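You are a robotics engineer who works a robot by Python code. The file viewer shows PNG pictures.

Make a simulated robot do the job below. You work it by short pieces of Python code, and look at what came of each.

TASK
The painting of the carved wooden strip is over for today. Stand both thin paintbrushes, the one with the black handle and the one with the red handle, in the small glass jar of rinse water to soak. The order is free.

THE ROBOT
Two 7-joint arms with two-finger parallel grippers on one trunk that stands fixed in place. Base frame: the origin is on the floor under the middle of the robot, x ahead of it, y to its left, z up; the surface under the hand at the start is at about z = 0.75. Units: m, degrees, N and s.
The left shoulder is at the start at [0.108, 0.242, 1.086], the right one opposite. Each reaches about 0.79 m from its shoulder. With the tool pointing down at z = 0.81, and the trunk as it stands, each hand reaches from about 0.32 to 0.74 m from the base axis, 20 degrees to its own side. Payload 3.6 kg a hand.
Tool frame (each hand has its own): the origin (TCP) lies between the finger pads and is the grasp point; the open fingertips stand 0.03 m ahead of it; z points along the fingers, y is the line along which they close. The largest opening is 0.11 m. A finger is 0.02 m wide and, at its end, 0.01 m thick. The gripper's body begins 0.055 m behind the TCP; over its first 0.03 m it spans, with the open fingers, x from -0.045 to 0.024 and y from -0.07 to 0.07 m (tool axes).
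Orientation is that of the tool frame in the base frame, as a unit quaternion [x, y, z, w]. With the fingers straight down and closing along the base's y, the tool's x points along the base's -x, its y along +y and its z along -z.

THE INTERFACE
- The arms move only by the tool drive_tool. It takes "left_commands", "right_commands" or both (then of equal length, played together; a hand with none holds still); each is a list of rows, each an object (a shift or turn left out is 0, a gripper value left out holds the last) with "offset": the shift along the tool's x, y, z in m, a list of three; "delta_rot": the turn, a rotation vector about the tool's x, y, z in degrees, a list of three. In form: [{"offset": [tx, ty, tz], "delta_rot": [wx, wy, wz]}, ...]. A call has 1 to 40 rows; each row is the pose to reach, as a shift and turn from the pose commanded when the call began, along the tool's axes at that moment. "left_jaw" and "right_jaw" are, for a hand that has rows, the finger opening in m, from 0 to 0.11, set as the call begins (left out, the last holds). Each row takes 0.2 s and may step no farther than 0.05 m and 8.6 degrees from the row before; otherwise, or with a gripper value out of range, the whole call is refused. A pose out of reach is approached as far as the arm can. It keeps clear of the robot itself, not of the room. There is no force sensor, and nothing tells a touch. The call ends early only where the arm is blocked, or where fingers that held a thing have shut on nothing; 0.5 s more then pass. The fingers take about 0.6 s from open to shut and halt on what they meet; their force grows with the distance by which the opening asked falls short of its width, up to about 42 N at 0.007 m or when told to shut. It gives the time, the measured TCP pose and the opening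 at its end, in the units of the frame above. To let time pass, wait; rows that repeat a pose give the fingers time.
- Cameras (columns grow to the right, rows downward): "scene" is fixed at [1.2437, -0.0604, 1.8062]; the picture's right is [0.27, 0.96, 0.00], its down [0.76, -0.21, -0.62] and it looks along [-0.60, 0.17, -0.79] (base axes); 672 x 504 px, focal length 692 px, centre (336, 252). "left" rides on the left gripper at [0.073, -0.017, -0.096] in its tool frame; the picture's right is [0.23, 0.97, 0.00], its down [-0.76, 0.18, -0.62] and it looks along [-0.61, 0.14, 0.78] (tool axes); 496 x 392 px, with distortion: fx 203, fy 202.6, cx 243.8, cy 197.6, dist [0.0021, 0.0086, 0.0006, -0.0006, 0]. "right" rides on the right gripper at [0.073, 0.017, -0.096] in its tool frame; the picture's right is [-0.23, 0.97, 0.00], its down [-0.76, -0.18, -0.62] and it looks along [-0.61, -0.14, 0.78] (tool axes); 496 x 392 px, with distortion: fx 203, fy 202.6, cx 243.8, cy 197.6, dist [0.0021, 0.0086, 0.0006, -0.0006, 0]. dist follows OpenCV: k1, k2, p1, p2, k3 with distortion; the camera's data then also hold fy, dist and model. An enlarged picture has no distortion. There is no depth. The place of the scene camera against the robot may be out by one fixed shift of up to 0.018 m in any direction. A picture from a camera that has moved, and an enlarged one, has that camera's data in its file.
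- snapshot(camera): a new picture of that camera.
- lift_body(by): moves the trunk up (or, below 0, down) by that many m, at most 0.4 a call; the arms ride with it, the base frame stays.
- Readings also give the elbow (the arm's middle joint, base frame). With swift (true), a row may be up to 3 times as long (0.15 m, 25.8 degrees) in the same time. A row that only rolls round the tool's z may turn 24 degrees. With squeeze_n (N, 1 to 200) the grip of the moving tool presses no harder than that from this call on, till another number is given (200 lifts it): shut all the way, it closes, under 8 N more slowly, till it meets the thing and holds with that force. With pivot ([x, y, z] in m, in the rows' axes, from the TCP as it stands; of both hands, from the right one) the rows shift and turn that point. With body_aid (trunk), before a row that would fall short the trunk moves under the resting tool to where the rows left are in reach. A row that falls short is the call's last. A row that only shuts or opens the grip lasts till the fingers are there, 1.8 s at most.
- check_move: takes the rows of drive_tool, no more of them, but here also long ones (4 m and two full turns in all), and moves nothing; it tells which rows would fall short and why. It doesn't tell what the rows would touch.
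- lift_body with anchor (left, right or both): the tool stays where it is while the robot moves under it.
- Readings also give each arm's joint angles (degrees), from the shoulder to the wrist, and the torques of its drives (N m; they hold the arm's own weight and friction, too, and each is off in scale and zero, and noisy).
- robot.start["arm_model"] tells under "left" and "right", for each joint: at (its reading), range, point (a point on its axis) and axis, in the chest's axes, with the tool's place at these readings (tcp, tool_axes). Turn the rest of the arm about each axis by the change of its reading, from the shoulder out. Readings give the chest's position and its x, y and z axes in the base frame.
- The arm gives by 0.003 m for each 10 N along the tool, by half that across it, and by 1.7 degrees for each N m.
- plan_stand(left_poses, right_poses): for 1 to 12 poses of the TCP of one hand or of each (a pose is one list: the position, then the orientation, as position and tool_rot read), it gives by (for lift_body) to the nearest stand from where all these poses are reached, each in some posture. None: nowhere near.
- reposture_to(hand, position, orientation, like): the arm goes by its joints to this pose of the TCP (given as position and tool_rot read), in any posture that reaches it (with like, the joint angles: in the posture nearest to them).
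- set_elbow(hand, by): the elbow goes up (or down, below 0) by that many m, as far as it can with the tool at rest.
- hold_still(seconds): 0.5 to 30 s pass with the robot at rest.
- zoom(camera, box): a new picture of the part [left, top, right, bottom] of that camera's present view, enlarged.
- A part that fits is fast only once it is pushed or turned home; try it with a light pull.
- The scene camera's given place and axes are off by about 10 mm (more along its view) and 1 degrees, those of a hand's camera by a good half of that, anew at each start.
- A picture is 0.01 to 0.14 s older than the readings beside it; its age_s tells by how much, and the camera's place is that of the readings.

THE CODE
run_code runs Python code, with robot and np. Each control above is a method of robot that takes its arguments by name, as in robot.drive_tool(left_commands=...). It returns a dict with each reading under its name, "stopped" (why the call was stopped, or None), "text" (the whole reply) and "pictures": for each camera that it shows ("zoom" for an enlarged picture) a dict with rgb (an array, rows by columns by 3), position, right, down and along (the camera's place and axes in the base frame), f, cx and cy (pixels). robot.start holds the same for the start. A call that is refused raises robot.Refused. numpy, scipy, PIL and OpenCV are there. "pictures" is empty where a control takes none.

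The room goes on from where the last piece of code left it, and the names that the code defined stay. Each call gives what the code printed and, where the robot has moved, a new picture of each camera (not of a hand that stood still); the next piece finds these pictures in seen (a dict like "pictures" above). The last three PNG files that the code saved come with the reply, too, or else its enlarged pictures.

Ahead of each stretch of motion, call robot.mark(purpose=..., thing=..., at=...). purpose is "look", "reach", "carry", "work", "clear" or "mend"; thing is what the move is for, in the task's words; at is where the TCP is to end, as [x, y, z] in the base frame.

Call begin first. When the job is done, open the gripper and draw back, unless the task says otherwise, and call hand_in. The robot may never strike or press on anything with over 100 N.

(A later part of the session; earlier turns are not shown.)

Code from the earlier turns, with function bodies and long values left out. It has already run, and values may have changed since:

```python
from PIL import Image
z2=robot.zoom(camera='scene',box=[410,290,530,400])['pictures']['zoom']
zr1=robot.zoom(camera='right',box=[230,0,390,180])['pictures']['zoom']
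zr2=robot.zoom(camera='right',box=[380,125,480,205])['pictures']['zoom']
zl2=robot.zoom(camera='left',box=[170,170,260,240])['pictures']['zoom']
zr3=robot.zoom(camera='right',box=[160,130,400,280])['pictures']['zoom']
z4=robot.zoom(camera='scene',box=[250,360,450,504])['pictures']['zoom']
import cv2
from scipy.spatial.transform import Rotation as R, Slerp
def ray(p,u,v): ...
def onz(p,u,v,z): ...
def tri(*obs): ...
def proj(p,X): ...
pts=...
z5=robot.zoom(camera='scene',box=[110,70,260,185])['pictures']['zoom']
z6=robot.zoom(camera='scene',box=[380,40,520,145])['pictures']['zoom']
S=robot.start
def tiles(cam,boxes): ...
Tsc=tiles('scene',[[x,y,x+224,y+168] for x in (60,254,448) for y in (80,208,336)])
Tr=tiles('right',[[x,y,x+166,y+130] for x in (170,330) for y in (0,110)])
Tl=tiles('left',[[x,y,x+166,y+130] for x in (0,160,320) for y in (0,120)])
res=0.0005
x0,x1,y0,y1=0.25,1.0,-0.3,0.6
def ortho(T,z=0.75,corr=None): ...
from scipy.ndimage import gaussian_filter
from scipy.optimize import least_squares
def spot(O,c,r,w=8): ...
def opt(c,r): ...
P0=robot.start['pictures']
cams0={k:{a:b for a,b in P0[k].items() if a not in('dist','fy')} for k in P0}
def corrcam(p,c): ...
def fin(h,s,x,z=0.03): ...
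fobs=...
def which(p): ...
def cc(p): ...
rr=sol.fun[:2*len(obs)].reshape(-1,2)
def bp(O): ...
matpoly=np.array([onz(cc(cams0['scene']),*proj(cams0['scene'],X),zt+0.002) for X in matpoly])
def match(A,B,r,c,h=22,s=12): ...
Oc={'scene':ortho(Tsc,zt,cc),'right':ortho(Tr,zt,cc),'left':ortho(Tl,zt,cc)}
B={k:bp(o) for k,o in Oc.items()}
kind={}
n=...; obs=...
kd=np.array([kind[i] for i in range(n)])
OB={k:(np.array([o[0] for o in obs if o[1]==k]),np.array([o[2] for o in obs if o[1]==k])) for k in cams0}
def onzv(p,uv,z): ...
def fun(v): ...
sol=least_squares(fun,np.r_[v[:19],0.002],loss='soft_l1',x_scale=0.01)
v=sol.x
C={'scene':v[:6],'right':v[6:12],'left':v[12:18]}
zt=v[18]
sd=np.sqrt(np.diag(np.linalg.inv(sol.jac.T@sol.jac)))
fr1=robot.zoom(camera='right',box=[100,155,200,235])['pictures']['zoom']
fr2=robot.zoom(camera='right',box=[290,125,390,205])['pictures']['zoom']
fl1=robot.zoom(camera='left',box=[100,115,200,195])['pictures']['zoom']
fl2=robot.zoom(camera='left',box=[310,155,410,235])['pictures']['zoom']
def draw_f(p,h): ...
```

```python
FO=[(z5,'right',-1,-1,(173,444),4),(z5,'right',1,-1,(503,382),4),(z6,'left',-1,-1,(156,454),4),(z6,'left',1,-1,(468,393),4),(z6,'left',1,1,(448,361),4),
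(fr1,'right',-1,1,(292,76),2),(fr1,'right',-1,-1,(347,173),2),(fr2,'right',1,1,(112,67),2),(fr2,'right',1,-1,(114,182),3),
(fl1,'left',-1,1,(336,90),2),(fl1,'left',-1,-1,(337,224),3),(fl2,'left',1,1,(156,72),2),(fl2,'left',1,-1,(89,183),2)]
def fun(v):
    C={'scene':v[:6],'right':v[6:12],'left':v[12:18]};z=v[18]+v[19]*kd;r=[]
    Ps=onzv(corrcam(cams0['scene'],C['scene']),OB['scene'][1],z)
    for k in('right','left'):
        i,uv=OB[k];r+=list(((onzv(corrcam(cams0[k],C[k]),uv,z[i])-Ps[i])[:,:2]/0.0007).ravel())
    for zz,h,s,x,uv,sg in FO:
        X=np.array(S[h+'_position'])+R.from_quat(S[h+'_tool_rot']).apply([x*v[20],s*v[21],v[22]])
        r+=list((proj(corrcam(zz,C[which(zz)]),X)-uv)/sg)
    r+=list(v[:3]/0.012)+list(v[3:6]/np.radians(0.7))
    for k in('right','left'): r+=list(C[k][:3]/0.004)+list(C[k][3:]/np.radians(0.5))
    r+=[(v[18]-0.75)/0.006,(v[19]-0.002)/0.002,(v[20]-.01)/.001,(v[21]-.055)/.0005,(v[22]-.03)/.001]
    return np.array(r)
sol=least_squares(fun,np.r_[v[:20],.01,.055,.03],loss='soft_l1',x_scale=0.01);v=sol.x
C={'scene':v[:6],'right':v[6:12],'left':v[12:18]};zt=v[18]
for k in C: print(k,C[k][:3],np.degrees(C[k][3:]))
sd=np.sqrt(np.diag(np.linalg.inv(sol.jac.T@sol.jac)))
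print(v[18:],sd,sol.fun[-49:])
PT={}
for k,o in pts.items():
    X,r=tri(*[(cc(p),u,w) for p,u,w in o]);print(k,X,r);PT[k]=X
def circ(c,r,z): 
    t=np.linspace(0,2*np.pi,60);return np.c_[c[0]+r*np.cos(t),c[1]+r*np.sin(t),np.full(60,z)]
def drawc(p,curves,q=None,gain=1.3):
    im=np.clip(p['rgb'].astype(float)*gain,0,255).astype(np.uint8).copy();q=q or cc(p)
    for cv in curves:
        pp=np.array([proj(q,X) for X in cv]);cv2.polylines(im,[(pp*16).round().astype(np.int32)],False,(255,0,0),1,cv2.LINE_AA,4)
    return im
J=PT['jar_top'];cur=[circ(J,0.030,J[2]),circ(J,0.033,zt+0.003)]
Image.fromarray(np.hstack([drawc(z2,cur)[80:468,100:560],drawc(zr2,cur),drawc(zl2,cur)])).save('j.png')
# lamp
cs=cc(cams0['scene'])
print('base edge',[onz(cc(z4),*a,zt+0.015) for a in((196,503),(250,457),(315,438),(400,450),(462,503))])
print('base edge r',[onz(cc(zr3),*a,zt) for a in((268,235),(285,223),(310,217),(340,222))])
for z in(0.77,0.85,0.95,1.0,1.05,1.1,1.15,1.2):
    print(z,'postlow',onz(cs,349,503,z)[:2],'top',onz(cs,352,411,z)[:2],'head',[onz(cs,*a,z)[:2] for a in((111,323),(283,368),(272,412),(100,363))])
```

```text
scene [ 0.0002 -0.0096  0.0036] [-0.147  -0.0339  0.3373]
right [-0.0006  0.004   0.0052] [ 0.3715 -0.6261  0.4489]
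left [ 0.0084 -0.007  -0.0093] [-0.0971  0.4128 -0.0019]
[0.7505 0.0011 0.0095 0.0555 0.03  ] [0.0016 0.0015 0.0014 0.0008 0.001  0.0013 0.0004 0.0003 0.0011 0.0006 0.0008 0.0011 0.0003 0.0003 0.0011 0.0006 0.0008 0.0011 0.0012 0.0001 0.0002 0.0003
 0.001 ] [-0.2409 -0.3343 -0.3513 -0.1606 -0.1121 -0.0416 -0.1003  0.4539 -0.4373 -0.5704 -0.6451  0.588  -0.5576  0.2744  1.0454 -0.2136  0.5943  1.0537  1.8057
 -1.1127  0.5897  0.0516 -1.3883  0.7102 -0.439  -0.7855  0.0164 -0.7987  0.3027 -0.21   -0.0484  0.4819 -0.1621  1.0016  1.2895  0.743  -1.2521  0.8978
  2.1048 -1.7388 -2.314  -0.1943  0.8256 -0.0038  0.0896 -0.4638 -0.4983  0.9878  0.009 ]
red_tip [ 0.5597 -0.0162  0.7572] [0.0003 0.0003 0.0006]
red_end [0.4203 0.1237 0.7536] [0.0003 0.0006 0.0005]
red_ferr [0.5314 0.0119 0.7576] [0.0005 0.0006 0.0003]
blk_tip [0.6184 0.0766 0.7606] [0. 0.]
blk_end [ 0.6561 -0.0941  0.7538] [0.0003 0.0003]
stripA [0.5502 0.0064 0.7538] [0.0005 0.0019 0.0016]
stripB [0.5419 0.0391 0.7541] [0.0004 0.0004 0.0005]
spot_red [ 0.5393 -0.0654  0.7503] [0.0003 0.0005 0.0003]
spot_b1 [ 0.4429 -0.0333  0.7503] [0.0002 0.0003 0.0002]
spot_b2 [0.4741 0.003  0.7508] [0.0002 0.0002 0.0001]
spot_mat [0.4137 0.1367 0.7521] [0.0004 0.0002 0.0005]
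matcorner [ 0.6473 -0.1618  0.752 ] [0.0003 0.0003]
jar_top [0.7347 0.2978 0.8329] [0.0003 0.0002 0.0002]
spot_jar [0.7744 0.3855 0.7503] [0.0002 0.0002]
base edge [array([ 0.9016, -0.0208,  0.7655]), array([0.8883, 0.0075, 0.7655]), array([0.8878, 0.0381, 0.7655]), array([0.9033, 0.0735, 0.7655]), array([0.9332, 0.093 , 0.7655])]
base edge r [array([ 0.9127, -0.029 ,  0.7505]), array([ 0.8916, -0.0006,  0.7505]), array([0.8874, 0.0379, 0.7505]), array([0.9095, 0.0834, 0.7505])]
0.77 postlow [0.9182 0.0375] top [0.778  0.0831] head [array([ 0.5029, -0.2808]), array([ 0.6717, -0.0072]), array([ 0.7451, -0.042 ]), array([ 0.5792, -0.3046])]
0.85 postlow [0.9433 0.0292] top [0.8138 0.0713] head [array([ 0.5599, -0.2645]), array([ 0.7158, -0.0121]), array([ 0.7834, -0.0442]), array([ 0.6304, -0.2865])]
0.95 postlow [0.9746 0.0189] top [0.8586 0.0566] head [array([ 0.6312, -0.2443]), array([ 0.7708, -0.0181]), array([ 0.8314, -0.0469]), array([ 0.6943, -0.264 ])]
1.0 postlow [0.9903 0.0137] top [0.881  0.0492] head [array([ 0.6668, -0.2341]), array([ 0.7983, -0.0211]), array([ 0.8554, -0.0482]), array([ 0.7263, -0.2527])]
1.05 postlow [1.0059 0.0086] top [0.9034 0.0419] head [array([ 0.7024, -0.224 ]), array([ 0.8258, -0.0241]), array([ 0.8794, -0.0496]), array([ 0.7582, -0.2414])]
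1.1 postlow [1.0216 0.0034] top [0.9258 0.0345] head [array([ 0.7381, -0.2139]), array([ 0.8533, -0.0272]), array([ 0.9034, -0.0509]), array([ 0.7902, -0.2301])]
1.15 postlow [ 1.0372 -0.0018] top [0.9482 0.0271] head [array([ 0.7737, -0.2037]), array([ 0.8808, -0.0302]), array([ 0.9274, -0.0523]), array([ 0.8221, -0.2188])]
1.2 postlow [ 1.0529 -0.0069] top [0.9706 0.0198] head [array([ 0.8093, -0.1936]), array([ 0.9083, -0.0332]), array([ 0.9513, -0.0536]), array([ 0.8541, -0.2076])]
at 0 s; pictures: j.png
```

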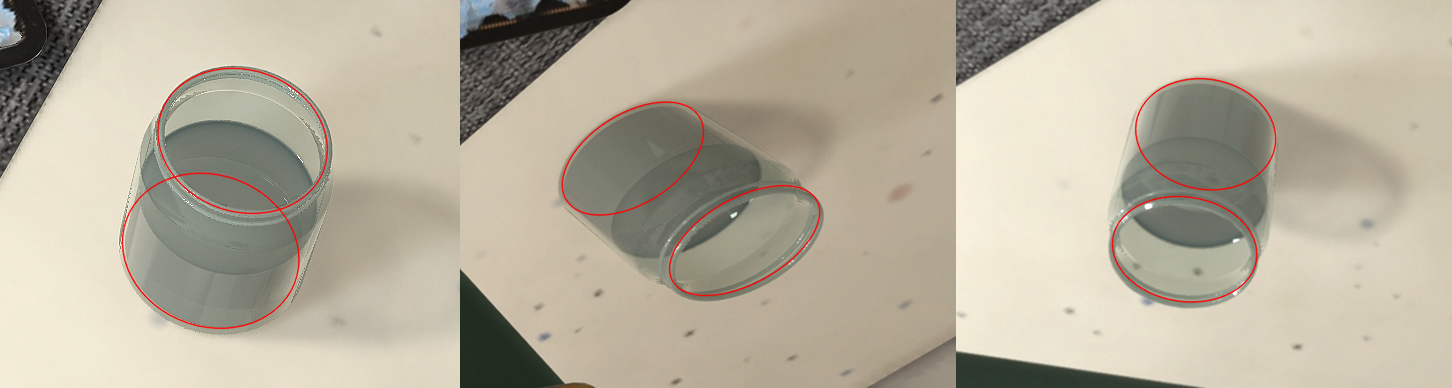

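```python
def unit(a): a=np.array(a,float);return a/np.linalg.norm(a)
def Rb(psi,p,s,rho=0,a=0):
    ps,pp=np.radians([psi,p]);b=np.array([np.cos(pp)*np.cos(ps),np.cos(pp)*np.sin(ps),-np.sin(pp)])
    z=np.array([-np.sin(pp)*np.cos(ps),-np.sin(pp)*np.sin(ps),-np.cos(pp)])
    z=R.from_rotvec(b*np.radians(rho)).apply(z);a=np.radians(a)
    z2=np.cos(a)*z+np.sin(a)*b;x=s*(np.cos(a)*b-np.sin(a)*z)
    return R.from_matrix(np.c_[x,np.cross(z2,x),z2]),b
JC=np.array([0.735,0.298,0.834])
def place_pose(psi,p,s,rho=0,L=0.125,a=0):
    Rm,b=Rb(psi,p,s,rho,a);tip=np.array([*(JC[:2]+0.025*unit(b[:2])),0.759])
    return tip-L*b-Rm.apply([0,0,0.0265]),Rm
def pl(P,Rm): return [*map(float,P),*map(float,Rm.as_quat())]
br=unit(PT['red_tip']-PT['red_end']);bb=unit(PT['blk_tip']-PT['blk_end'])
hr=np.degrees(np.arctan2(br[1],br[0]));hb=np.degrees(np.arctan2(bb[1],bb[0]));print(hr,hb)
Gr=PT['red_tip']-0.125*br;Gr[2]=0.7825;Gb=PT['blk_tip']-0.115*bb;Gb[2]=0.7825;print(Gr,Gb)
def rows_from(P0,R0,poses):
    return [{'offset':[float(a) for a in R0.inv().apply(P-P0)],'delta_rot':[float(a) for a in (R0.inv()*Rm).as_rotvec(degrees=True)]} for P,Rm in poses]
cur={h:(np.array(S[h+'_position']),R.from_quat(S[h+'_tool_rot'])) for h in('left','right')}
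print(S['left_position'],S['left_tool_rot'])
for nm,kw in {'L red':dict(left_poses=[pl(Gr,Rb(hr,0,-1)[0])]),'L blk':dict(left_poses=[pl(Gb,Rb(hb,0,1)[0])]),'L blk up':dict(left_poses=[pl(Gb+[0,0,.06],Rb(hb,0,1)[0])]),
 'L blk-':dict(left_poses=[pl(Gb,Rb(hb,0,-1)[0])]),'L blk a-10':dict(left_poses=[pl(Gb,Rb(hb,0,1,a=-10)[0])]),
 'R blk':dict(right_poses=[pl(Gb,Rb(hb,0,1)[0])]),'R jar':dict(right_poses=[pl(*place_pose(-138,60,1))]),'R jar75':dict(right_poses=[pl(*place_pose(-138,75,1))]),
 'L jar-135':dict(left_poses=[pl(*place_pose(-135,60,-1))]),'L jar-90':dict(left_poses=[pl(*place_pose(-90,60,-1))]),'L jar135':dict(left_poses=[pl(*place_pose(135,60,1))])}.items():
    print(nm,robot.plan_stand(**kw)['text'])
print(robot.check_move(left_commands=rows_from(*cur['left'],[(Gb+[0,0,.06],Rb(hb,0,1)[0]),(Gb,Rb(hb,0,1)[0])])))
```

```text
-45.11774278046713 102.46218435341176
[0.4715 0.0723 0.7825] [ 0.6432 -0.0356  0.7825]
[0.4682, 0.3219, 1.088] [0.003, 1.0, 0.0, 0.0]
L red by: 0.0
L blk by: -0.1
L blk up by: -0.1
L blk- by: -0.1
L blk a-10 by: -0.2
R blk by: -0.2
R jar by: None
R jar75 by: -0.2
L jar-135 by: -0.1
L jar-90 by: -0.2
L jar135 by: -0.2
{'stopped': None, 'text': 'left hand would fall short: row 2 (row 2: joint 2 at its end (1 is at the shoulder); short by 0.05 m and 0.0 degrees; the last pose is in reach with the trunk moved by -0.15 m; with body_aid the robot looks for a place from which the rows are in reach)', 'left hand would fall short': 'row 2 (row 2: joint 2 at its end (1 is at the shoulder); short by 0.05 m and 0.0 degrees; the last pose is in reach with the trunk moved by -0.15 m; with body_aid the robot looks for a place from which the rows are in reach)', 'pictures': {}}
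at 0 s; pictures: scene
```

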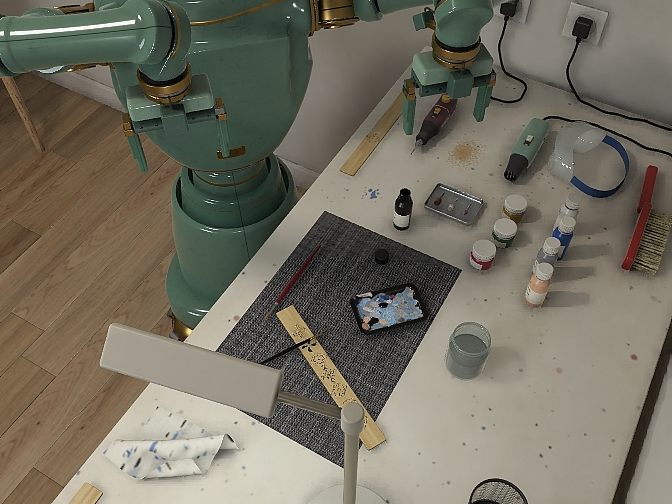

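```python
import time
AM=S['arm_model']
def fk(h,q,chest=None):
    m=AM[h];Rm=np.eye(3);t=np.zeros(3);P=[];A=[]
    for i in range(7):
        p=np.array(m['point'][i]);a=unit(m['axis'][i]);P.append(Rm@p+t);A.append(Rm@a)
        Ri=R.from_rotvec(a*np.radians(q[i]-m['at'][i])).as_matrix()
        t=Rm@(p-Ri@p)+t;Rm=Rm@Ri
    cp,ca=chest or CH
    return ca@(Rm@np.array(m['tcp'])+t)+cp,ca@Rm@np.array(m['tool_axes']).T,np.array(P)@ca.T+cp,np.array(A)@ca.T
CH=(np.array(S['chest position']),np.array(S['chest axes']).T)
print(fk('left',S['left_joint angles'])[:3]);print(fk('right',S['right_joint angles'])[2])
for e in(2,10,20,30,40,50):
    q=list(S['left_joint angles']);q[3]=e;P=fk('left',q)[2];print(e,np.linalg.norm(P[5]-P[1]))
t=time.time()
def by_for(W,d):
    z=unit(d);y=unit(np.cross(z,[0,0,1.]));Rm=R.from_matrix(np.c_[np.cross(y,z),y,z])
    return robot.plan_stand(left_poses=[pl(W+0.19*z,Rm)])['by']
for zz in(1.1,0.95,0.75):
    print(zz,[(x,by_for(np.array([x,0.242,zz]),[1,0,-1])) for x in np.round(np.arange(0.58 if zz<.8 else 0.66,0.9,0.02),2).tolist()],time.time()-t)
```

```text
(array([0.4683, 0.3235, 1.0892]), array([[-1.    ,  0.0064,  0.    ],
       [ 0.0065,  1.    ,  0.0004],
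       [-0.    ,  0.0004, -1.    ]]), array([[0.1083, 0.174 , 1.0861],
       [0.1083, 0.242 , 1.0861],
       [0.1467, 0.3234, 1.1117],
       [0.2594, 0.499 , 1.1826],
       [0.3379, 0.4572, 1.2205],
       [0.4683, 0.3234, 1.2793],
       [0.4683, 0.3234, 1.2243]]))
[[ 0.1083 -0.1734  1.086 ]
 [ 0.1083 -0.2414  1.086 ]
 [ 0.1778 -0.2817  1.134 ]
 [ 0.3515 -0.3495  1.2515]
 [ 0.4037 -0.2731  1.2797]
 [ 0.4665 -0.0896  1.3069]
 [ 0.4664 -0.0896  1.2518]]
2 0.6009025851942646
10 0.6027812221181034
20 0.601006503811525
30 0.594664875368472
40 0.583804754374809
50 0.5685091535079542
1.1 [(0.66, -0.2), (0.68, -0.2), (0.7, -0.2), (0.72, -0.2), (0.74, None), (0.76, None), (0.78, None), (0.8, None), (0.82, None), (0.84, None), (0.86, None), (0.88, None)] 1.3669369220733643
0.95 [(0.66, -0.2), (0.68, -0.2), (0.7, -0.2), (0.72, -0.2), (0.74, -0.2), (0.76, -0.2), (0.78, None), (0.8, None), (0.82, None), (0.84, None), (0.86, None), (0.88, None)] 2.7461137771606445
0.75 [(0.58, -0.1), (0.6, -0.2), (0.62, -0.2), (0.64, -0.2), (0.66, -0.2), (0.68, -0.2), (0.7, -0.2), (0.72, -0.2), (0.74, -0.2), (0.76, None), (0.78, None), (0.8, None), (0.82, None), (0.84, None), (0.86, None), (0.88, None), (0.9, None)] 4.810204744338989
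at 0 s; pictures: scene
```

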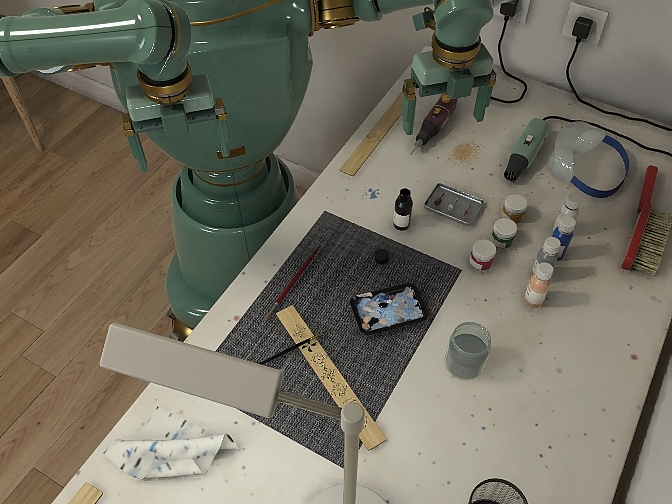

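```python
bd=[]
for zz in(1.15,1.0,0.85,0.7):
    lo,hi=0.6,0.85
    for _ in range(8):
        m=(lo+hi)/2
        if by_for(np.array([m,0.242,zz]),[1,0,-1]) is None: hi=m
        else: lo=m
    bd.append((lo,zz))
bd=np.array(bd);f=least_squares(lambda c:np.hypot(bd[:,0]-c[0],bd[:,1]-c[1])-c[2],[.17,.88,.6]);print(bd,f.x)
o,d=ray(cs,231,152);print('plate',o+d*(0-o[1])/d[1])
print('edge',[onz(cs,*a,zt) for a in((340,160),(270,238),(200,325))])
print('bottle',onz(cs,401,224,zt),tri((cs,405,191),(cc(P0['left']),238,40)))
def chest(by,pitch):
    ca=R.from_euler('y',pitch,degrees=True).as_matrix();return np.array([0.362*np.sin(np.radians(pitch)),0,1.0907+by]),ca
def ik(h,P,Rm,q0,ch=None,w=0.002,mg=2):
    rg=np.array(AM[h]['range']);M=Rm.as_matrix();q0=np.clip(q0,rg[:,0]+mg+.01,rg[:,1]-mg-.01)
    def f(q):
        p,r,_,_=fk(h,q,ch);return np.r_[(p-P)*1000,R.from_matrix(r@M.T).as_rotvec(degrees=True)*3,w*(q-q0)]
    s=least_squares(f,q0,bounds=(rg[:,0]+mg,rg[:,1]-mg),max_nfev=40);return s.x,np.linalg.norm(s.fun[:6])
def follow(q,A,Bp,ch,n=5):
    sl=Slerp([0,1],R.concatenate([A[1],Bp[1]]));e=0
    for t in np.linspace(0,1,n+1)[1:]:
        q,er=ik('left',A[0]+(Bp[0]-A[0])*t,sl(t),q,ch,w=0.02);e=max(e,er)
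    return q,e
ch=chest(-0.15,20);st=(cur['left'][0]-[0,0,.15],cur['left'][1])
q0,e=ik('left',*st,np.array(S['left_joint angles']),ch);print(q0.round(),e)
for nm,G,hd,s,pss in(('red',Gr,hr,-1,(-60,-90,-110,-135)),('red',Gr,hr,1,(-90,-135)),('blk',Gb,hb,1,(102,120,140)),('blk',Gb,hb,-1,(102,120,140))):
    g=(G,Rb(hd,0,s)[0]);q,e=follow(q0,st,g,ch);print(nm,s,q.round(),round(e,1),fk('left',q,ch)[2][3])
    for ps in pss:
        q2,e=follow(q,g,place_pose(ps,60,s),ch);print('    ',ps,q2.round(),round(e,1),fk('left',q2,ch)[2][3])
```

```text
[[0.7064 1.15  ]
 [0.7611 1.    ]
 [0.7729 0.85  ]
 [0.7445 0.7   ]] [0.2002 0.8806 0.5735]
plate [0.1347 0.     0.7737]
edge [array([0.1983, 0.2254, 0.7505]), array([0.372 , 0.0329, 0.7505]), array([ 0.5362, -0.1307,  0.7505])]
bottle [0.407  0.2942 0.7505] (array([0.4092, 0.2934, 0.8496]), array([0.0005, 0.0005]))
[ 168.   61. -124.  111.  162. -121.   86.] 0.06612803627095996
red -1 [ 132.   25. -107.  115.  132.  -90.   66.] 0.0 [0.4173 0.3489 1.0386]
     -60 [ 117.   -3. -122.   11.  133. -153.   -3.] 50.4 [0.4516 0.2003 0.9584]
     -90 [ 120.   -2. -129.   18.  118. -129.  -33.] 0.1 [0.4516 0.2076 0.968 ]
     -110 [ 126.   17. -114.   60.  100. -125.  -30.] 0.0 [0.4394 0.3093 1.0059]
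     -135 [ 128.   31. -111.   82.   80. -105.  -48.] 0.0 [0.4123 0.3807 1.0103]
red 1 [ 160.   13. -145.  116.  162.  -39.  170.] 75.5 [0.3586 0.2953 1.1542]
     -90 [ 121.   -4. -145.   18.  132. -125.  144.] 70.9 [0.4508 0.2034 0.9713]
     -135 [ 146.   18. -145.   82.   92.  -80.  133.] 55.6 [0.3994 0.3235 1.093 ]
blk 1 [ 118.   -7.  -99.   47.  137. -108.   10.] 0.0 [0.446  0.1763 0.9731]
     102 [ 108.   30.  -62.   24.  161. -112.  -43.] 0.0 [0.4246 0.3767 0.94  ]
     120 [102.  46. -65.  59. 144. -77. -34.] 0.0 [0.3776 0.4472 0.9146]
     140 [104.  54. -73.  78. 119. -52. -11.] 0.0 [0.3478 0.4775 0.9227]
blk -1 [ 132.  -11. -131.   51.  162.  -85.  170.] 11.8 [0.4293 0.1621 1.0308]
     102 [ 109.   30.  -64.   24.  162. -112.  136.] 0.1 [0.4244 0.3772 0.9408]
     120 [116.  48. -93.  59. 162. -68. 135.] 0.0 [0.3722 0.453  0.9569]
     140 [ 134.   52. -121.   78.  152.  -33.  145.] 0.0 [0.3427 0.4708 1.0075]
at 0 s; pictures: scene
```

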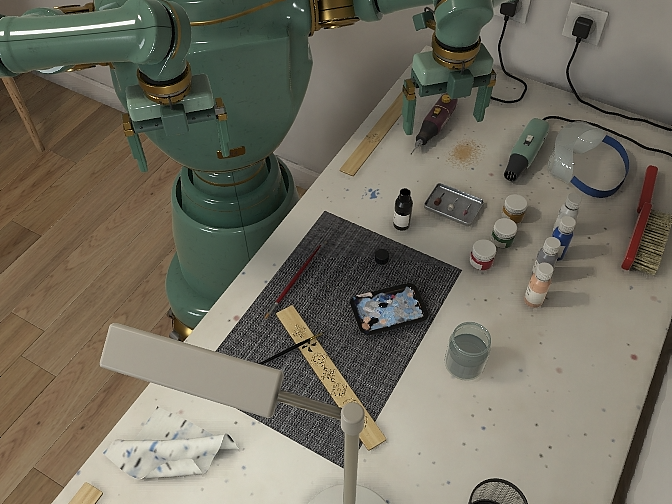

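```python
for by,pt in((-0.1,14.3),(-0.1,21),(-0.13,14.3),(-0.13,23),(-0.15,14.3),(-0.15,24)):
    ch=chest(by,pt);q,e=ik('right',*cur['right'],np.array(S['right_joint angles']),ch,w=0.02);print(by,pt,q.round(),round(e,1),fk('right',q,ch)[2][3])
a1=robot.zoom(camera='scene',box=[245,235,357,319])['pictures']['zoom']
a2=robot.zoom(camera='scene',box=[245,305,357,389])['pictures']['zoom']
a3=robot.zoom(camera='left',box=[28,100,128,170])['pictures']['zoom']
a4=robot.zoom(camera='left',box=[45,5,145,100])['pictures']['zoom']
def strip(p,A,b,z,L=0.23,w=0.015,r=0.0002):
    q=cc(p) if 'cal' not in p else p;b=unit([b[0],b[1],0]);nn=np.array([-b[1],b[0],0])
    s=np.arange(-0.02,L-0.02,r);t=np.arange(-w,w,r);T,Sg=np.meshgrid(t,s,indexing='ij')
    P=np.array([A[0],A[1],0])-Sg[...,None]*b+T[...,None]*nn;P[...,2]=z[0]+(z[1]-z[0])*Sg/z[2]
    d=P-q['position'];ww=d@q['along']
    u=(q['cx']+q['f']*(d@q['right'])/ww).astype(np.float32);v=(q['cy']+q['f']*(d@q['down'])/ww).astype(np.float32)
    im=cv2.remap(np.ascontiguousarray(p['rgb']),u-.5,v-.5,cv2.INTER_CUBIC);im=(255*(im/255.)**0.6).astype(np.uint8)
    for k in range(0,21): cv2.line(im,(int((k*.01+.02)/r),0),(int((k*.01+.02)/r),20 if k%5==0 else 8),(255,255,0),1)
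    im[len(t)//2,::10]=(0,255,0)
    return im
Image.fromarray(np.vstack([strip(p,PT['red_tip'],br,(.7575,.7536,.1975)) for p in(a1,a4,zr1)]+[strip(p,PT['blk_tip'],bb,(.7606,.7538,.175)) for p in(a2,a3,zr1)])).save('s.png')
```

```text
-0.1 14.3 [ 152.   19.  -99.   77.  -98.  135. -169.] 0.0 [ 0.3178 -0.3164  1.2067]
-0.1 21 [ 159.   22.  -93.   86.  -97.  136. -162.] 0.0 [ 0.351  -0.3341  1.2038]
-0.13 14.3 [ 158.   17. -106.   74.  -90.  132. -170.] 9.9 [ 0.2942 -0.3082  1.1993]
-0.13 23 [ 165.   21.  -95.   81.  -97.  141. -168.] 0.0 [ 0.3465 -0.3256  1.1901]
-0.15 14.3 [ 160.   17. -105.   72.  -90.  133. -170.] 17.9 [ 0.2878 -0.3064  1.1845]
-0.15 24 [ 168.   20.  -95.   79.  -98.  145. -170.] 3.9 [ 0.3447 -0.322   1.1768]
at 0 s; pictures: s.png
```

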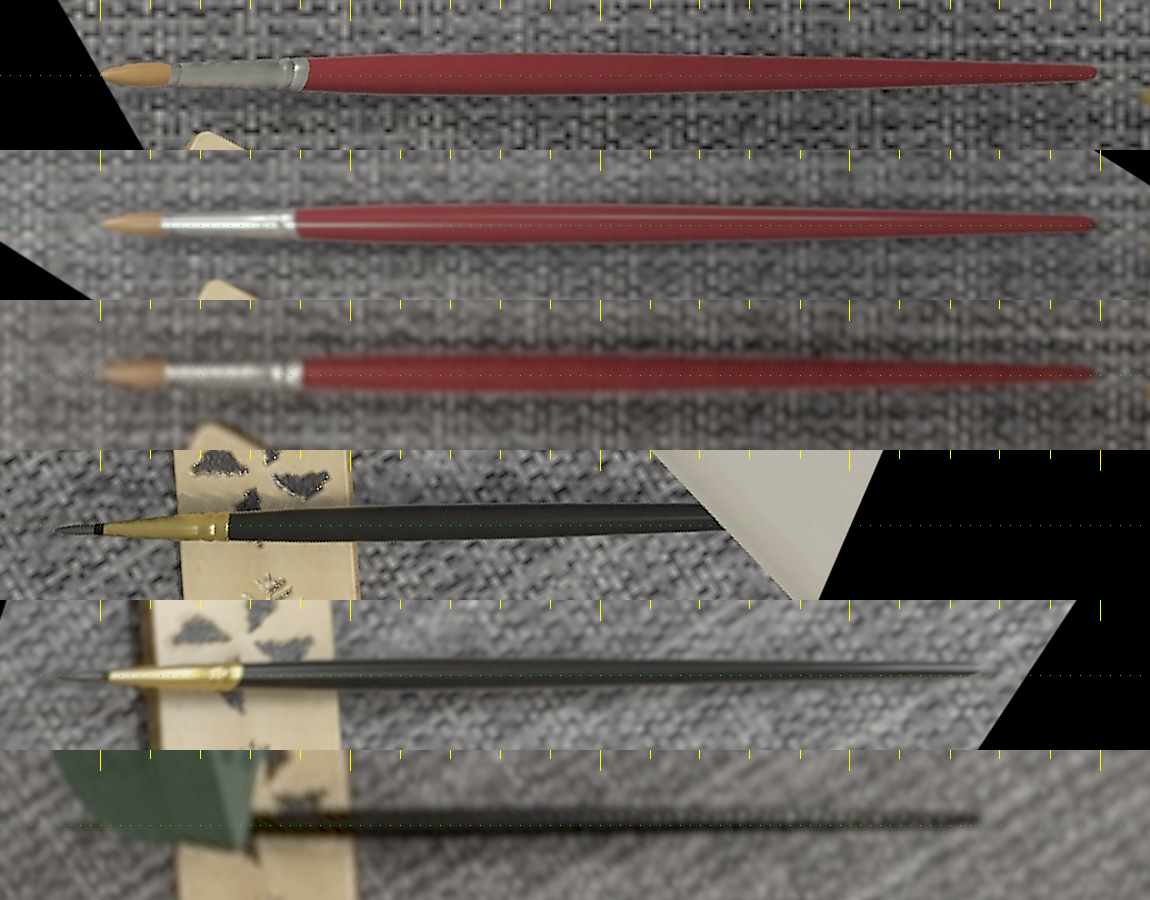

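```python
robot.mark(purpose='reach',thing='thin paintbrush with the red handle',at=[0.468,0.322,0.958])
r=robot.lift_body(by=-0.13,anchor='right');print(r['text'])
def upd(r):
    global CH,last
    last=r
    for h in('left','right'): cur[h]=(np.array(r[h+'_position']),R.from_quat(r[h+'_tool_rot']))
    CH=(np.array(r['chest position']),np.array(r['chest axes']).T)
upd(r)
```

```text
time_s: 2.7
left_position: [0.4814, 0.3233, 0.9452]
left_tool_rot: [0.003, 1.0, 0.0, -0.019]
left_grip_width: 0.1099
left_joint angles: [169.8, 62.9, -121.4, 113.5, 163.8, -124.7, 89.5]
left_joint torques: [9.54, -6.06, 5.45, -1.94, -0.04, 0.13, -0.19]
left_elbow: [0.2706, 0.5087, 1.0804]
right_position: [0.4673, -0.0898, 1.1175]
right_tool_rot: [0.003, 1.0, 0.0, 0.0]
right_grip_width: 0.1101
right_joint angles: [166.7, 21.4, -93.4, 82.9, -97.3, 141.9, -166.0]
right_joint torques: [11.18, 1.21, 4.44, -3.62, 0.09, -0.12, 0.04]
right_elbow: [0.3527, -0.3283, 1.19]
trunk travel left (down, up): [-0.074, 0.689]
chest position: [0.1507, 0.0008, 0.9594]
chest axes: [[0.9099, 0.0, -0.4149], [0.0, 1.0, -0.0001], [0.4149, 0.0001, 0.9099]]
the left hand was carried 0.013 m aside
at 3 s; pictures: scene, left
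```

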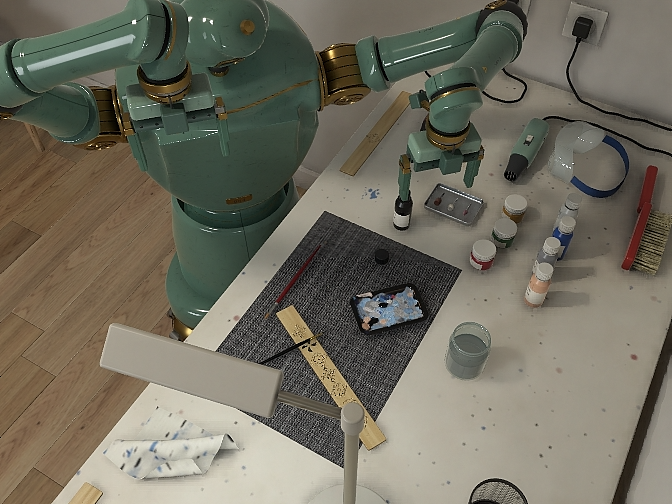

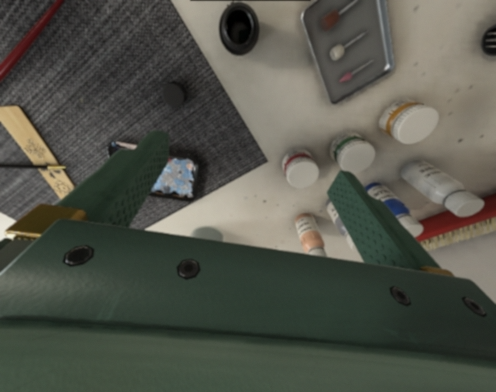

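```python
from scipy.special import comb
def bez(Ps,t):
    n=len(Ps)-1;return sum(comb(n,i)*t**i*(1-t)**(n-i)*np.array(p,float) for i,p in enumerate(Ps))
def sample(fn,dmax=0.035,amax=7.5,ramp=(2,3)):
    ts=np.linspace(0,1,400);ps=[fn(t) for t in ts]
    c=np.r_[0,np.cumsum([max(np.linalg.norm(b[0]-a[0])/dmax,np.degrees((a[1].inv()*b[1]).magnitude())/amax,1e-9) for a,b in zip(ps,ps[1:])])]
    n=1
    while True:
        w=np.array([min(1,(i+1)/(ramp[0]+1),(n-i)/(ramp[1]+1)) for i in range(n)])
        if w.sum()>=c[-1]: break
        n+=1
    return [fn(float(min(1,np.interp(s,c,ts)))) for s in np.cumsum(w)/w.sum()*c[-1]]
def sl(R0,R1,t): return R0*R.from_rotvec((R0.inv()*R1).as_rotvec()*t)
def curve(A,Bp,mids=(),t0=0,t1=1): return lambda t:(bez([A[0],*mids,Bp[0]],t),sl(A[1],Bp[1],np.clip((t-t0)/(t1-t0),0,1)))
def tip_pose(tip,psi,p,s,L,rho=0):
    Rm,b=Rb(psi,p,s,rho);return np.array(tip)-L*b-Rm.apply([0,0,0.027]),Rm
up=np.array([0,0,1.])
Rr=Rb(hr,0,-1)[0];Rk=Rb(hb,0,1)[0]
def route(pr,pb):
    return [(Gr+[0,.05,.11],Rb(-35,0,-1)[0]),(Gr+.035*up,Rr),(Gr,Rr),(Gr+.05*up,Rr),(np.array([.6,.2,.93]),Rb((hr+pr)/2,25,-1)[0]),tip_pose(JC+.02*up,pr,62,-1,.125),place_pose(pr,58,-1),
     (place_pose(pr,58,-1)[0]+Rb(pr,58,-1)[0].apply([0,0,-.06]),Rb(pr,58,-1)[0]),(Gb+[0,.08,.10],Rb(-90,20,-1)[0]),(Gb+.035*up,Rk),(Gb,Rk),(Gb+.06*up,Rk),(np.array([.68,.1,.93]),Rb((hb+pb)/2,30,1)[0]),tip_pose(JC+.02*up,pb,62,1,.125),place_pose(pb,58,1),(place_pose(pb,58,1)[0]+Rb(pb,58,1)[0].apply([0,0,-.08]),Rb(pb,58,1)[0])]
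for pr,pb in((-100,105),(-115,120),(-130,135),(-145,150)):
    rt=route(pr,pb);print(pr,pb,robot.check_move(left_commands=rows_from(*cur['left'],rt))['text'])
q=np.array(last['left_joint angles']);A=cur['left']
for Bp in route(-130,135):
    q,e=follow(q,A,Bp,CH,3);A=Bp;print(Bp[0],q.round(),round(e,1),fk('left',q)[2][3],fk('left',q)[2][5])
```

```text
-100 105 left hand would fall short: row 5, 6 (row 5: joint 5 at its end (1 is at the shoulder); short by 0.029 m and 5.0 degrees; another posture of the arm reaches the last pose; with body_aid the robot looks for a place from which the rows are in reach)
-115 120 every row is in reach
-130 135 every row is in reach
-145 150 every row is in reach
[0.4715 0.1223 0.8925] [ 149.   36. -103.  120.  150. -101.   75.] 0.0 [0.3936 0.4005 1.1013] [0.4715 0.1223 1.0825]
[0.4715 0.0723 0.8175] [ 137.   26. -103.  120.  135.  -93.   72.] 0.0 [0.4402 0.3555 1.0587] [0.4715 0.0723 1.0075]
[0.4715 0.0723 0.7825] [ 133.   26. -105.  121.  128.  -91.   73.] 0.0 [0.4487 0.3538 1.0362] [0.4715 0.0723 0.9725]
[0.4715 0.0723 0.8325] [ 139.   26. -102.  119.  138.  -95.   72.] 0.0 [0.4362 0.3561 1.0678] [0.4715 0.0723 1.0225]
[0.6  0.2  0.93] [ 145.   25. -107.   87.  161. -142.   23.] 0.0 [0.4259 0.3483 1.0952] [0.6034 0.1198 1.1022]
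[0.7574 0.3247 0.977 ] [ 127.   33.  -88.   80.   81. -127.  -50.] 0.0 [0.4395 0.3876 1.0114] [0.6496 0.1962 1.0663]
[0.7471 0.3124 0.879 ] [ 119.   35.  -91.   86.   80. -125.  -41.] 0.0 [0.441  0.3956 0.9711] [0.6435 0.1889 0.9798]
[0.7144 0.2734 0.9108] [ 125.   33.  -93.   93.   94. -138.  -28.] 0.0 [0.443  0.3855 0.9988] [0.6108 0.15   1.0116]
[0.6432 0.0444 0.8825] [ 135.   -2. -105.   58.  154. -133.   14.] 0.0 [0.4616 0.2048 1.0552] [ 0.6432 -0.0206  1.0611]
[ 0.6432 -0.0356  0.8175] [ 126.   -3.  -98.   58.  138. -107.   16.] 0.0 [0.4735 0.1989 1.0076] [ 0.6432 -0.0356  1.0075]
[ 0.6432 -0.0356  0.7825] [ 122.   -2.  -99.   59.  134. -104.   15.] 0.0 [0.4767 0.2007 0.9882] [ 0.6432 -0.0356  0.9725]
[ 0.6432 -0.0356  0.8425] [ 128.   -3.  -98.   57.  142. -110.   17.] 0.0 [0.4704 0.1963 1.0211] [ 0.6432 -0.0356  1.0325]
[0.68 0.1  0.93] [128.  32. -85.  82. 131. -88.  16.] 0.0 [0.4392 0.384  1.0206] [0.6343 0.1834 1.0946]
[0.7596 0.2734 0.977 ] [116.  52. -69.  76. 126. -62.  -9.] 0.0 [0.3815 0.4716 0.9657] [0.641  0.392  1.0662]
[0.7483 0.2847 0.879 ] [106.  56. -71.  82. 123. -55. -14.] 0.0 [0.363  0.487  0.9308] [0.6343 0.3987 0.9797]
[0.7003 0.3327 0.9214] [109.  67. -69.  89. 130. -62. -13.] 0.0 [0.3162 0.5186 0.9467] [0.5863 0.4467 1.0221]
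at 3 s; pictures: scene
```

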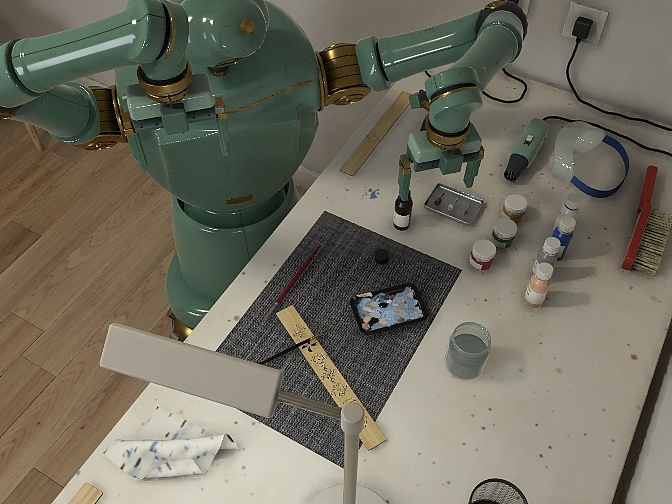

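```python
def go(poses,check=True,base=None,**kw):
    rows=rows_from(*(base or cur['left']),poses)
    if check:
        t=robot.check_move(left_commands=rows)['text']
        if 'every row' not in t: print('NOT MOVED',t);return None
    r=robot.drive_tool(left_commands=rows,**kw);upd(r)
    print(len(rows),'rows; stopped',r['stopped'],'t',r['time_s'],'pos',cur['left'][0],'err',cur['left'][0]-poses[-1][0],(poses[-1][1].inv()*cur['left'][1]).as_rotvec(degrees=True),'jaw',r['left_grip_width'],'q',r['left_joint angles'],'elbow',r['left_elbow'],'chest',r['chest position'])
    print([l for l in r['text'].split('\n') if not l.startswith(('time_s','left_','right_','trunk','chest'))])
    return r
# hand-camera correction carried in the tool frame
RS={h:R.from_quat(S[h+'_tool_rot']) for h in('left','right')}
def M_of(p): return np.c_[p['right'],p['down'],p['along']]
CL={h:np.r_[M_of(P0[h]).T@C[h][:3],M_of(P0[h]).T@C[h][3:]] for h in('left','right','scene')}
def cal(p,h):
    M=M_of(p);q=corrcam(p,np.r_[M@CL[h][:3],M@CL[h][3:]]);q['cal']=1;return q
def zoom(h,box): return cal(robot.zoom(camera=h,box=[int(b) for b in box])['pictures']['zoom'],h)
H=Gr+0.028*up
path=sample(curve(cur['left'],(H,Rr),[np.array([0.48,0.15,0.95]),H+0.085*up],0,0.85),dmax=0.04)
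robot.mark(purpose='reach',thing='thin paintbrush with the red handle',at=Gr.tolist())
r=go(path,left_jaw=0.03)
```

```text
11 rows; stopped None t 5.3 pos [0.4718 0.071  0.811 ] err [ 0.0003 -0.0013  0.0005] [-0.1058  0.044  -0.0895] jaw 0.03 q [130.5, 27.3, -97.1, 119.9, 133.4, -100.3, 76.8] elbow [0.4461, 0.3563, 1.0287] chest [0.1508, 0.0007, 0.9597]
["left joints allow a turn about the tool's z of: [290.0, -140.0]"]
at 5 s; pictures: scene, left
```

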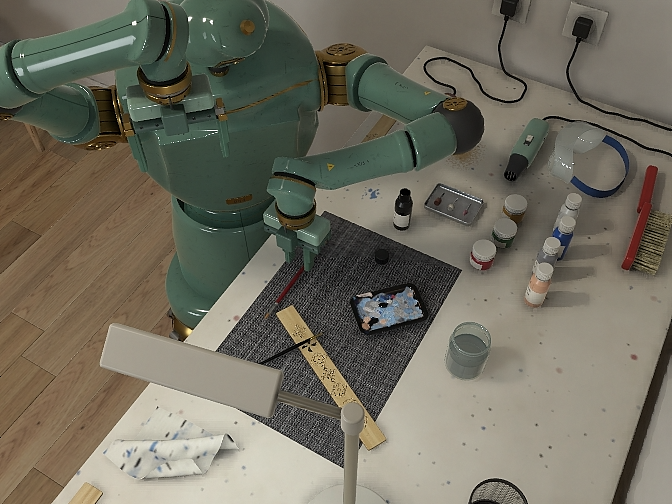

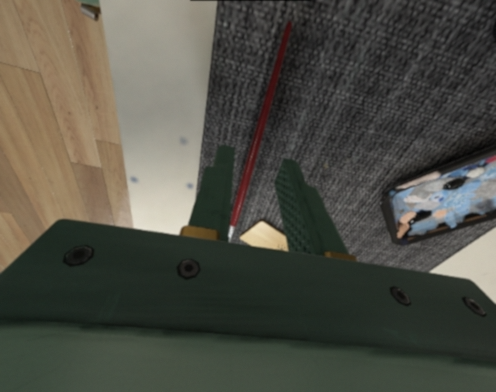

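```python
cmd=(H,Rr)
b1=zoom('left',[110,10,410,250]);b2=zoom('scene',[240,230,352,314])
Image.fromarray(np.vstack([strip(p,PT['red_tip'],br,(.7575,.7536,.1975)) for p in(b1,b2)])).save('s.png')
def matfit(Tn):
    On=ortho(Tn,zt+0.0011);Bn=bp(On);out=[]
    for r_ in range(50,1450,30):
        for c in range(50,1750,30):
            X=np.array([x0+r_*res,y0+c*res,zt+.0011])
            if cv2.pointPolygonTest((matpoly[:,:2]*1000).astype(np.float32),(X[0]*1000,X[1]*1000),True)<16 or On[r_-24:r_+25,c-24:c+25].sum(-1).min()==0: continue
            sm=gaussian_filter(Osm[r_-26:r_+27,c-26:c+27].astype(float).mean(-1),5)
            if not(45<sm.min() and sm.max()<100): continue
            m=match(Bs,Bn,r_,c,s=16)
            if m and m[0]>0.65: out.append((X,np.array([x0+m[1]*res,y0+m[2]*res,zt+.0011])))
    A_=np.array([o[0] for o in out]);B_=np.array([o[1] for o in out]);o=Tn[0]['position']
    f=least_squares(lambda d:((o+(B_-o)*(zt+.0011+d[2]-o[2])/(zt+.0011-o[2]))-A_-d)[:,:2].ravel()/0.0003,[0,0,0],loss='soft_l1',x_scale=.001)
    print(len(out),'shift of mat as the hand sees it',f.x,'rms',np.sqrt(np.mean(f.fun**2))*.3);return f.x
Osm=ortho(Tsc,zt+0.0011,cc);Bs=bp(Osm)
b3=zoom('left',[200,0,496,230])
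dm=matfit([b3])
print('tcp',cur['left'][0],'fingers in scene',[proj(b2,cur['left'][0]+cur['left'][1].apply([x,y,.03])) for x in(-.0095,.0095) for y in(-.0155,.0155)])
Image.fromarray(drawc(b2,[[cur['left'][0]+cur['left'][1].apply([x,y,z]) for x,z in((-.0095,0),(-.0095,.03),(.0095,.03),(.0095,0))] for y in(-.0155,.0155)],b2)).save('f.png')
```

```text
5 shift of mat as the hand sees it [-0.0026  0.0009 -0.001 ] rms 0.10718391477098745
tcp [0.4718 0.071  0.811 ] fingers in scene [array([300.8766, 201.3231]), array([386.1787, 240.5838]), array([332.9523, 159.2524]), array([417.8194, 197.893 ])]
at 5 s; pictures: s.png, f.png
```

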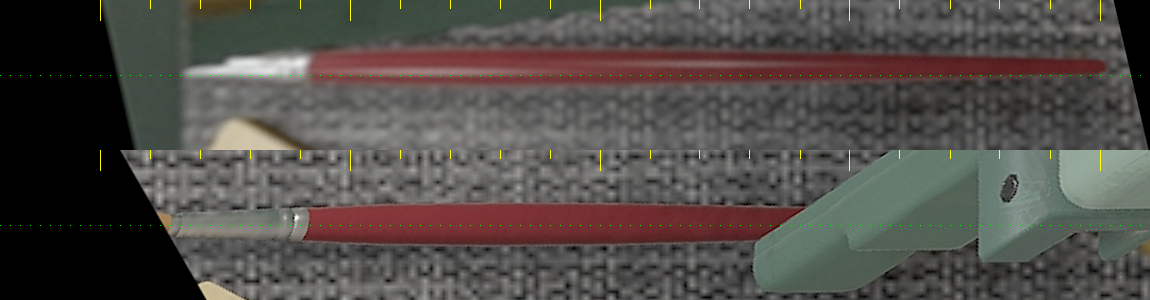

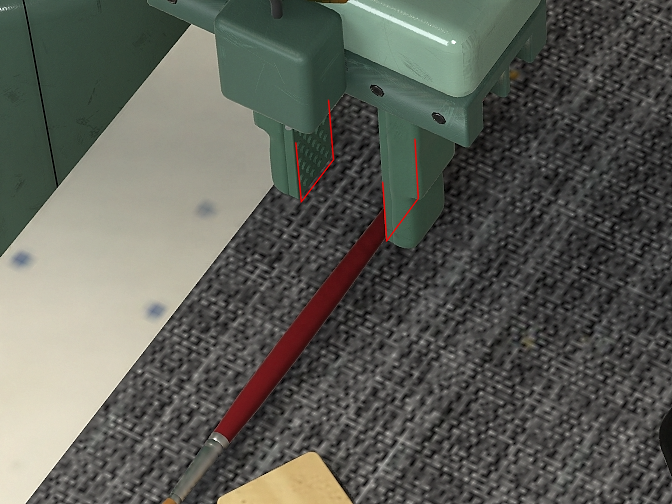

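```python
def blob(p,X,w=14,sg=3):
    u,v=proj(p,X).round().astype(int);g=p['rgb'][...,0].astype(float)
    d=gaussian_filter(g,sg)[v-w:v+w+1,u-w:u+w+1];d=np.clip(np.median(d)-d,0,None);d=np.clip(d-0.5*d.max(),0,None)
    i,j=np.indices(d.shape);return u-w+(j*d).sum()/d.sum()+.5,v-w+(i*d).sum()/d.sum()+.5
for k,X in (('b1',PT['spot_b1']),('b2',PT['spot_b2']),('b3',onz(b2,206,209,zt))):
    print(k,X,tri((b1,*blob(b1,X,9,1.5)),(b2,*blob(b2,X))))
def redend(p,X):
    u,v=proj(p,X).round().astype(int);s=p['rgb'][max(0,v-25):v+25,u-25:u+25];return s
Image.fromarray(b1['rgb']).resize((992,776),Image.LANCZOS).save('f.png')
print(last['left_joint torques'])
```

```text
b1 [ 0.4429 -0.0333  0.7503] (array([ 0.4411, -0.0338,  0.7484]), array([0.0001, 0.0001]))
b2 [0.4741 0.003  0.7508] (array([0.4747, 0.004 , 0.7487]), array([0.0005, 0.0005]))
b3 [0.4394 0.027  0.7505] (array([0.4375, 0.0272, 0.7479]), array([0., 0.]))
[13.39, 0.71, 5.93, -0.25, -0.01, 0.12, -0.15]
at 5 s; pictures: f.png
```

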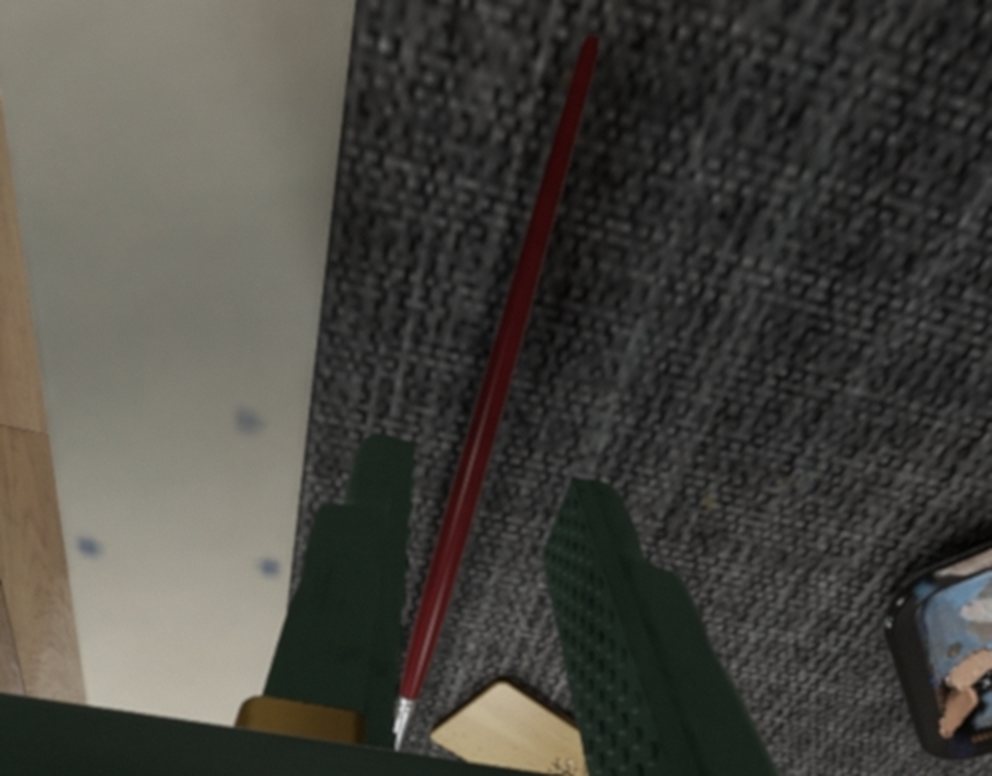

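```python
G=np.array([Gr[0]-0.0009,Gr[1]-0.0007,0.7810])
r=go([(H+(G-H)*t,Rr) for t in(0.45,0.8,1)],base=cmd);cmd=(G,Rr);print(r['left_joint torques'])
r=go([cmd],base=cmd,check=False,left_jaw=0.0,squeeze_n=15);print(r['left_joint torques'])
c1=zoom('left',[190,90,320,200]);c2=zoom('scene',[240,230,352,314])
```

```text
3 rows; stopped None t 6.5 pos [0.4704 0.0714 0.7813] err [-0.0002 -0.0002  0.0003] [-0.044  -0.1058 -0.0895] jaw 0.0301 q [126.6, 27.0, -98.8, 120.8, 127.7, -98.2, 77.3] elbow [0.4525, 0.3557, 1.01] chest [0.1507, 0.0007, 0.9597]
["left joints allow a turn about the tool's z of: [290.0, -140.0]"]
[13.14, 0.72, 5.44, 0.35, 0.16, 0.11, -0.19]
1 rows; stopped None t 8.9 pos [0.4702 0.0718 0.7813] err [-0.0004  0.0002  0.0003] [ 0.      0.     -0.0895] jaw 0.0058 q [126.7, 27.1, -98.8, 120.8, 127.8, -98.2, 77.2] elbow [0.4549, 0.3564, 1.0098] chest [0.1507, 0.0007, 0.9597]
["left joints allow a turn about the tool's z of: [290.0, -140.0]"]
[13.28, 0.62, 5.71, 0.07, 0.17, 0.05, -0.2]
at 9 s; pictures: scene, left, 145_zoom.png, 146_zoom.png
```

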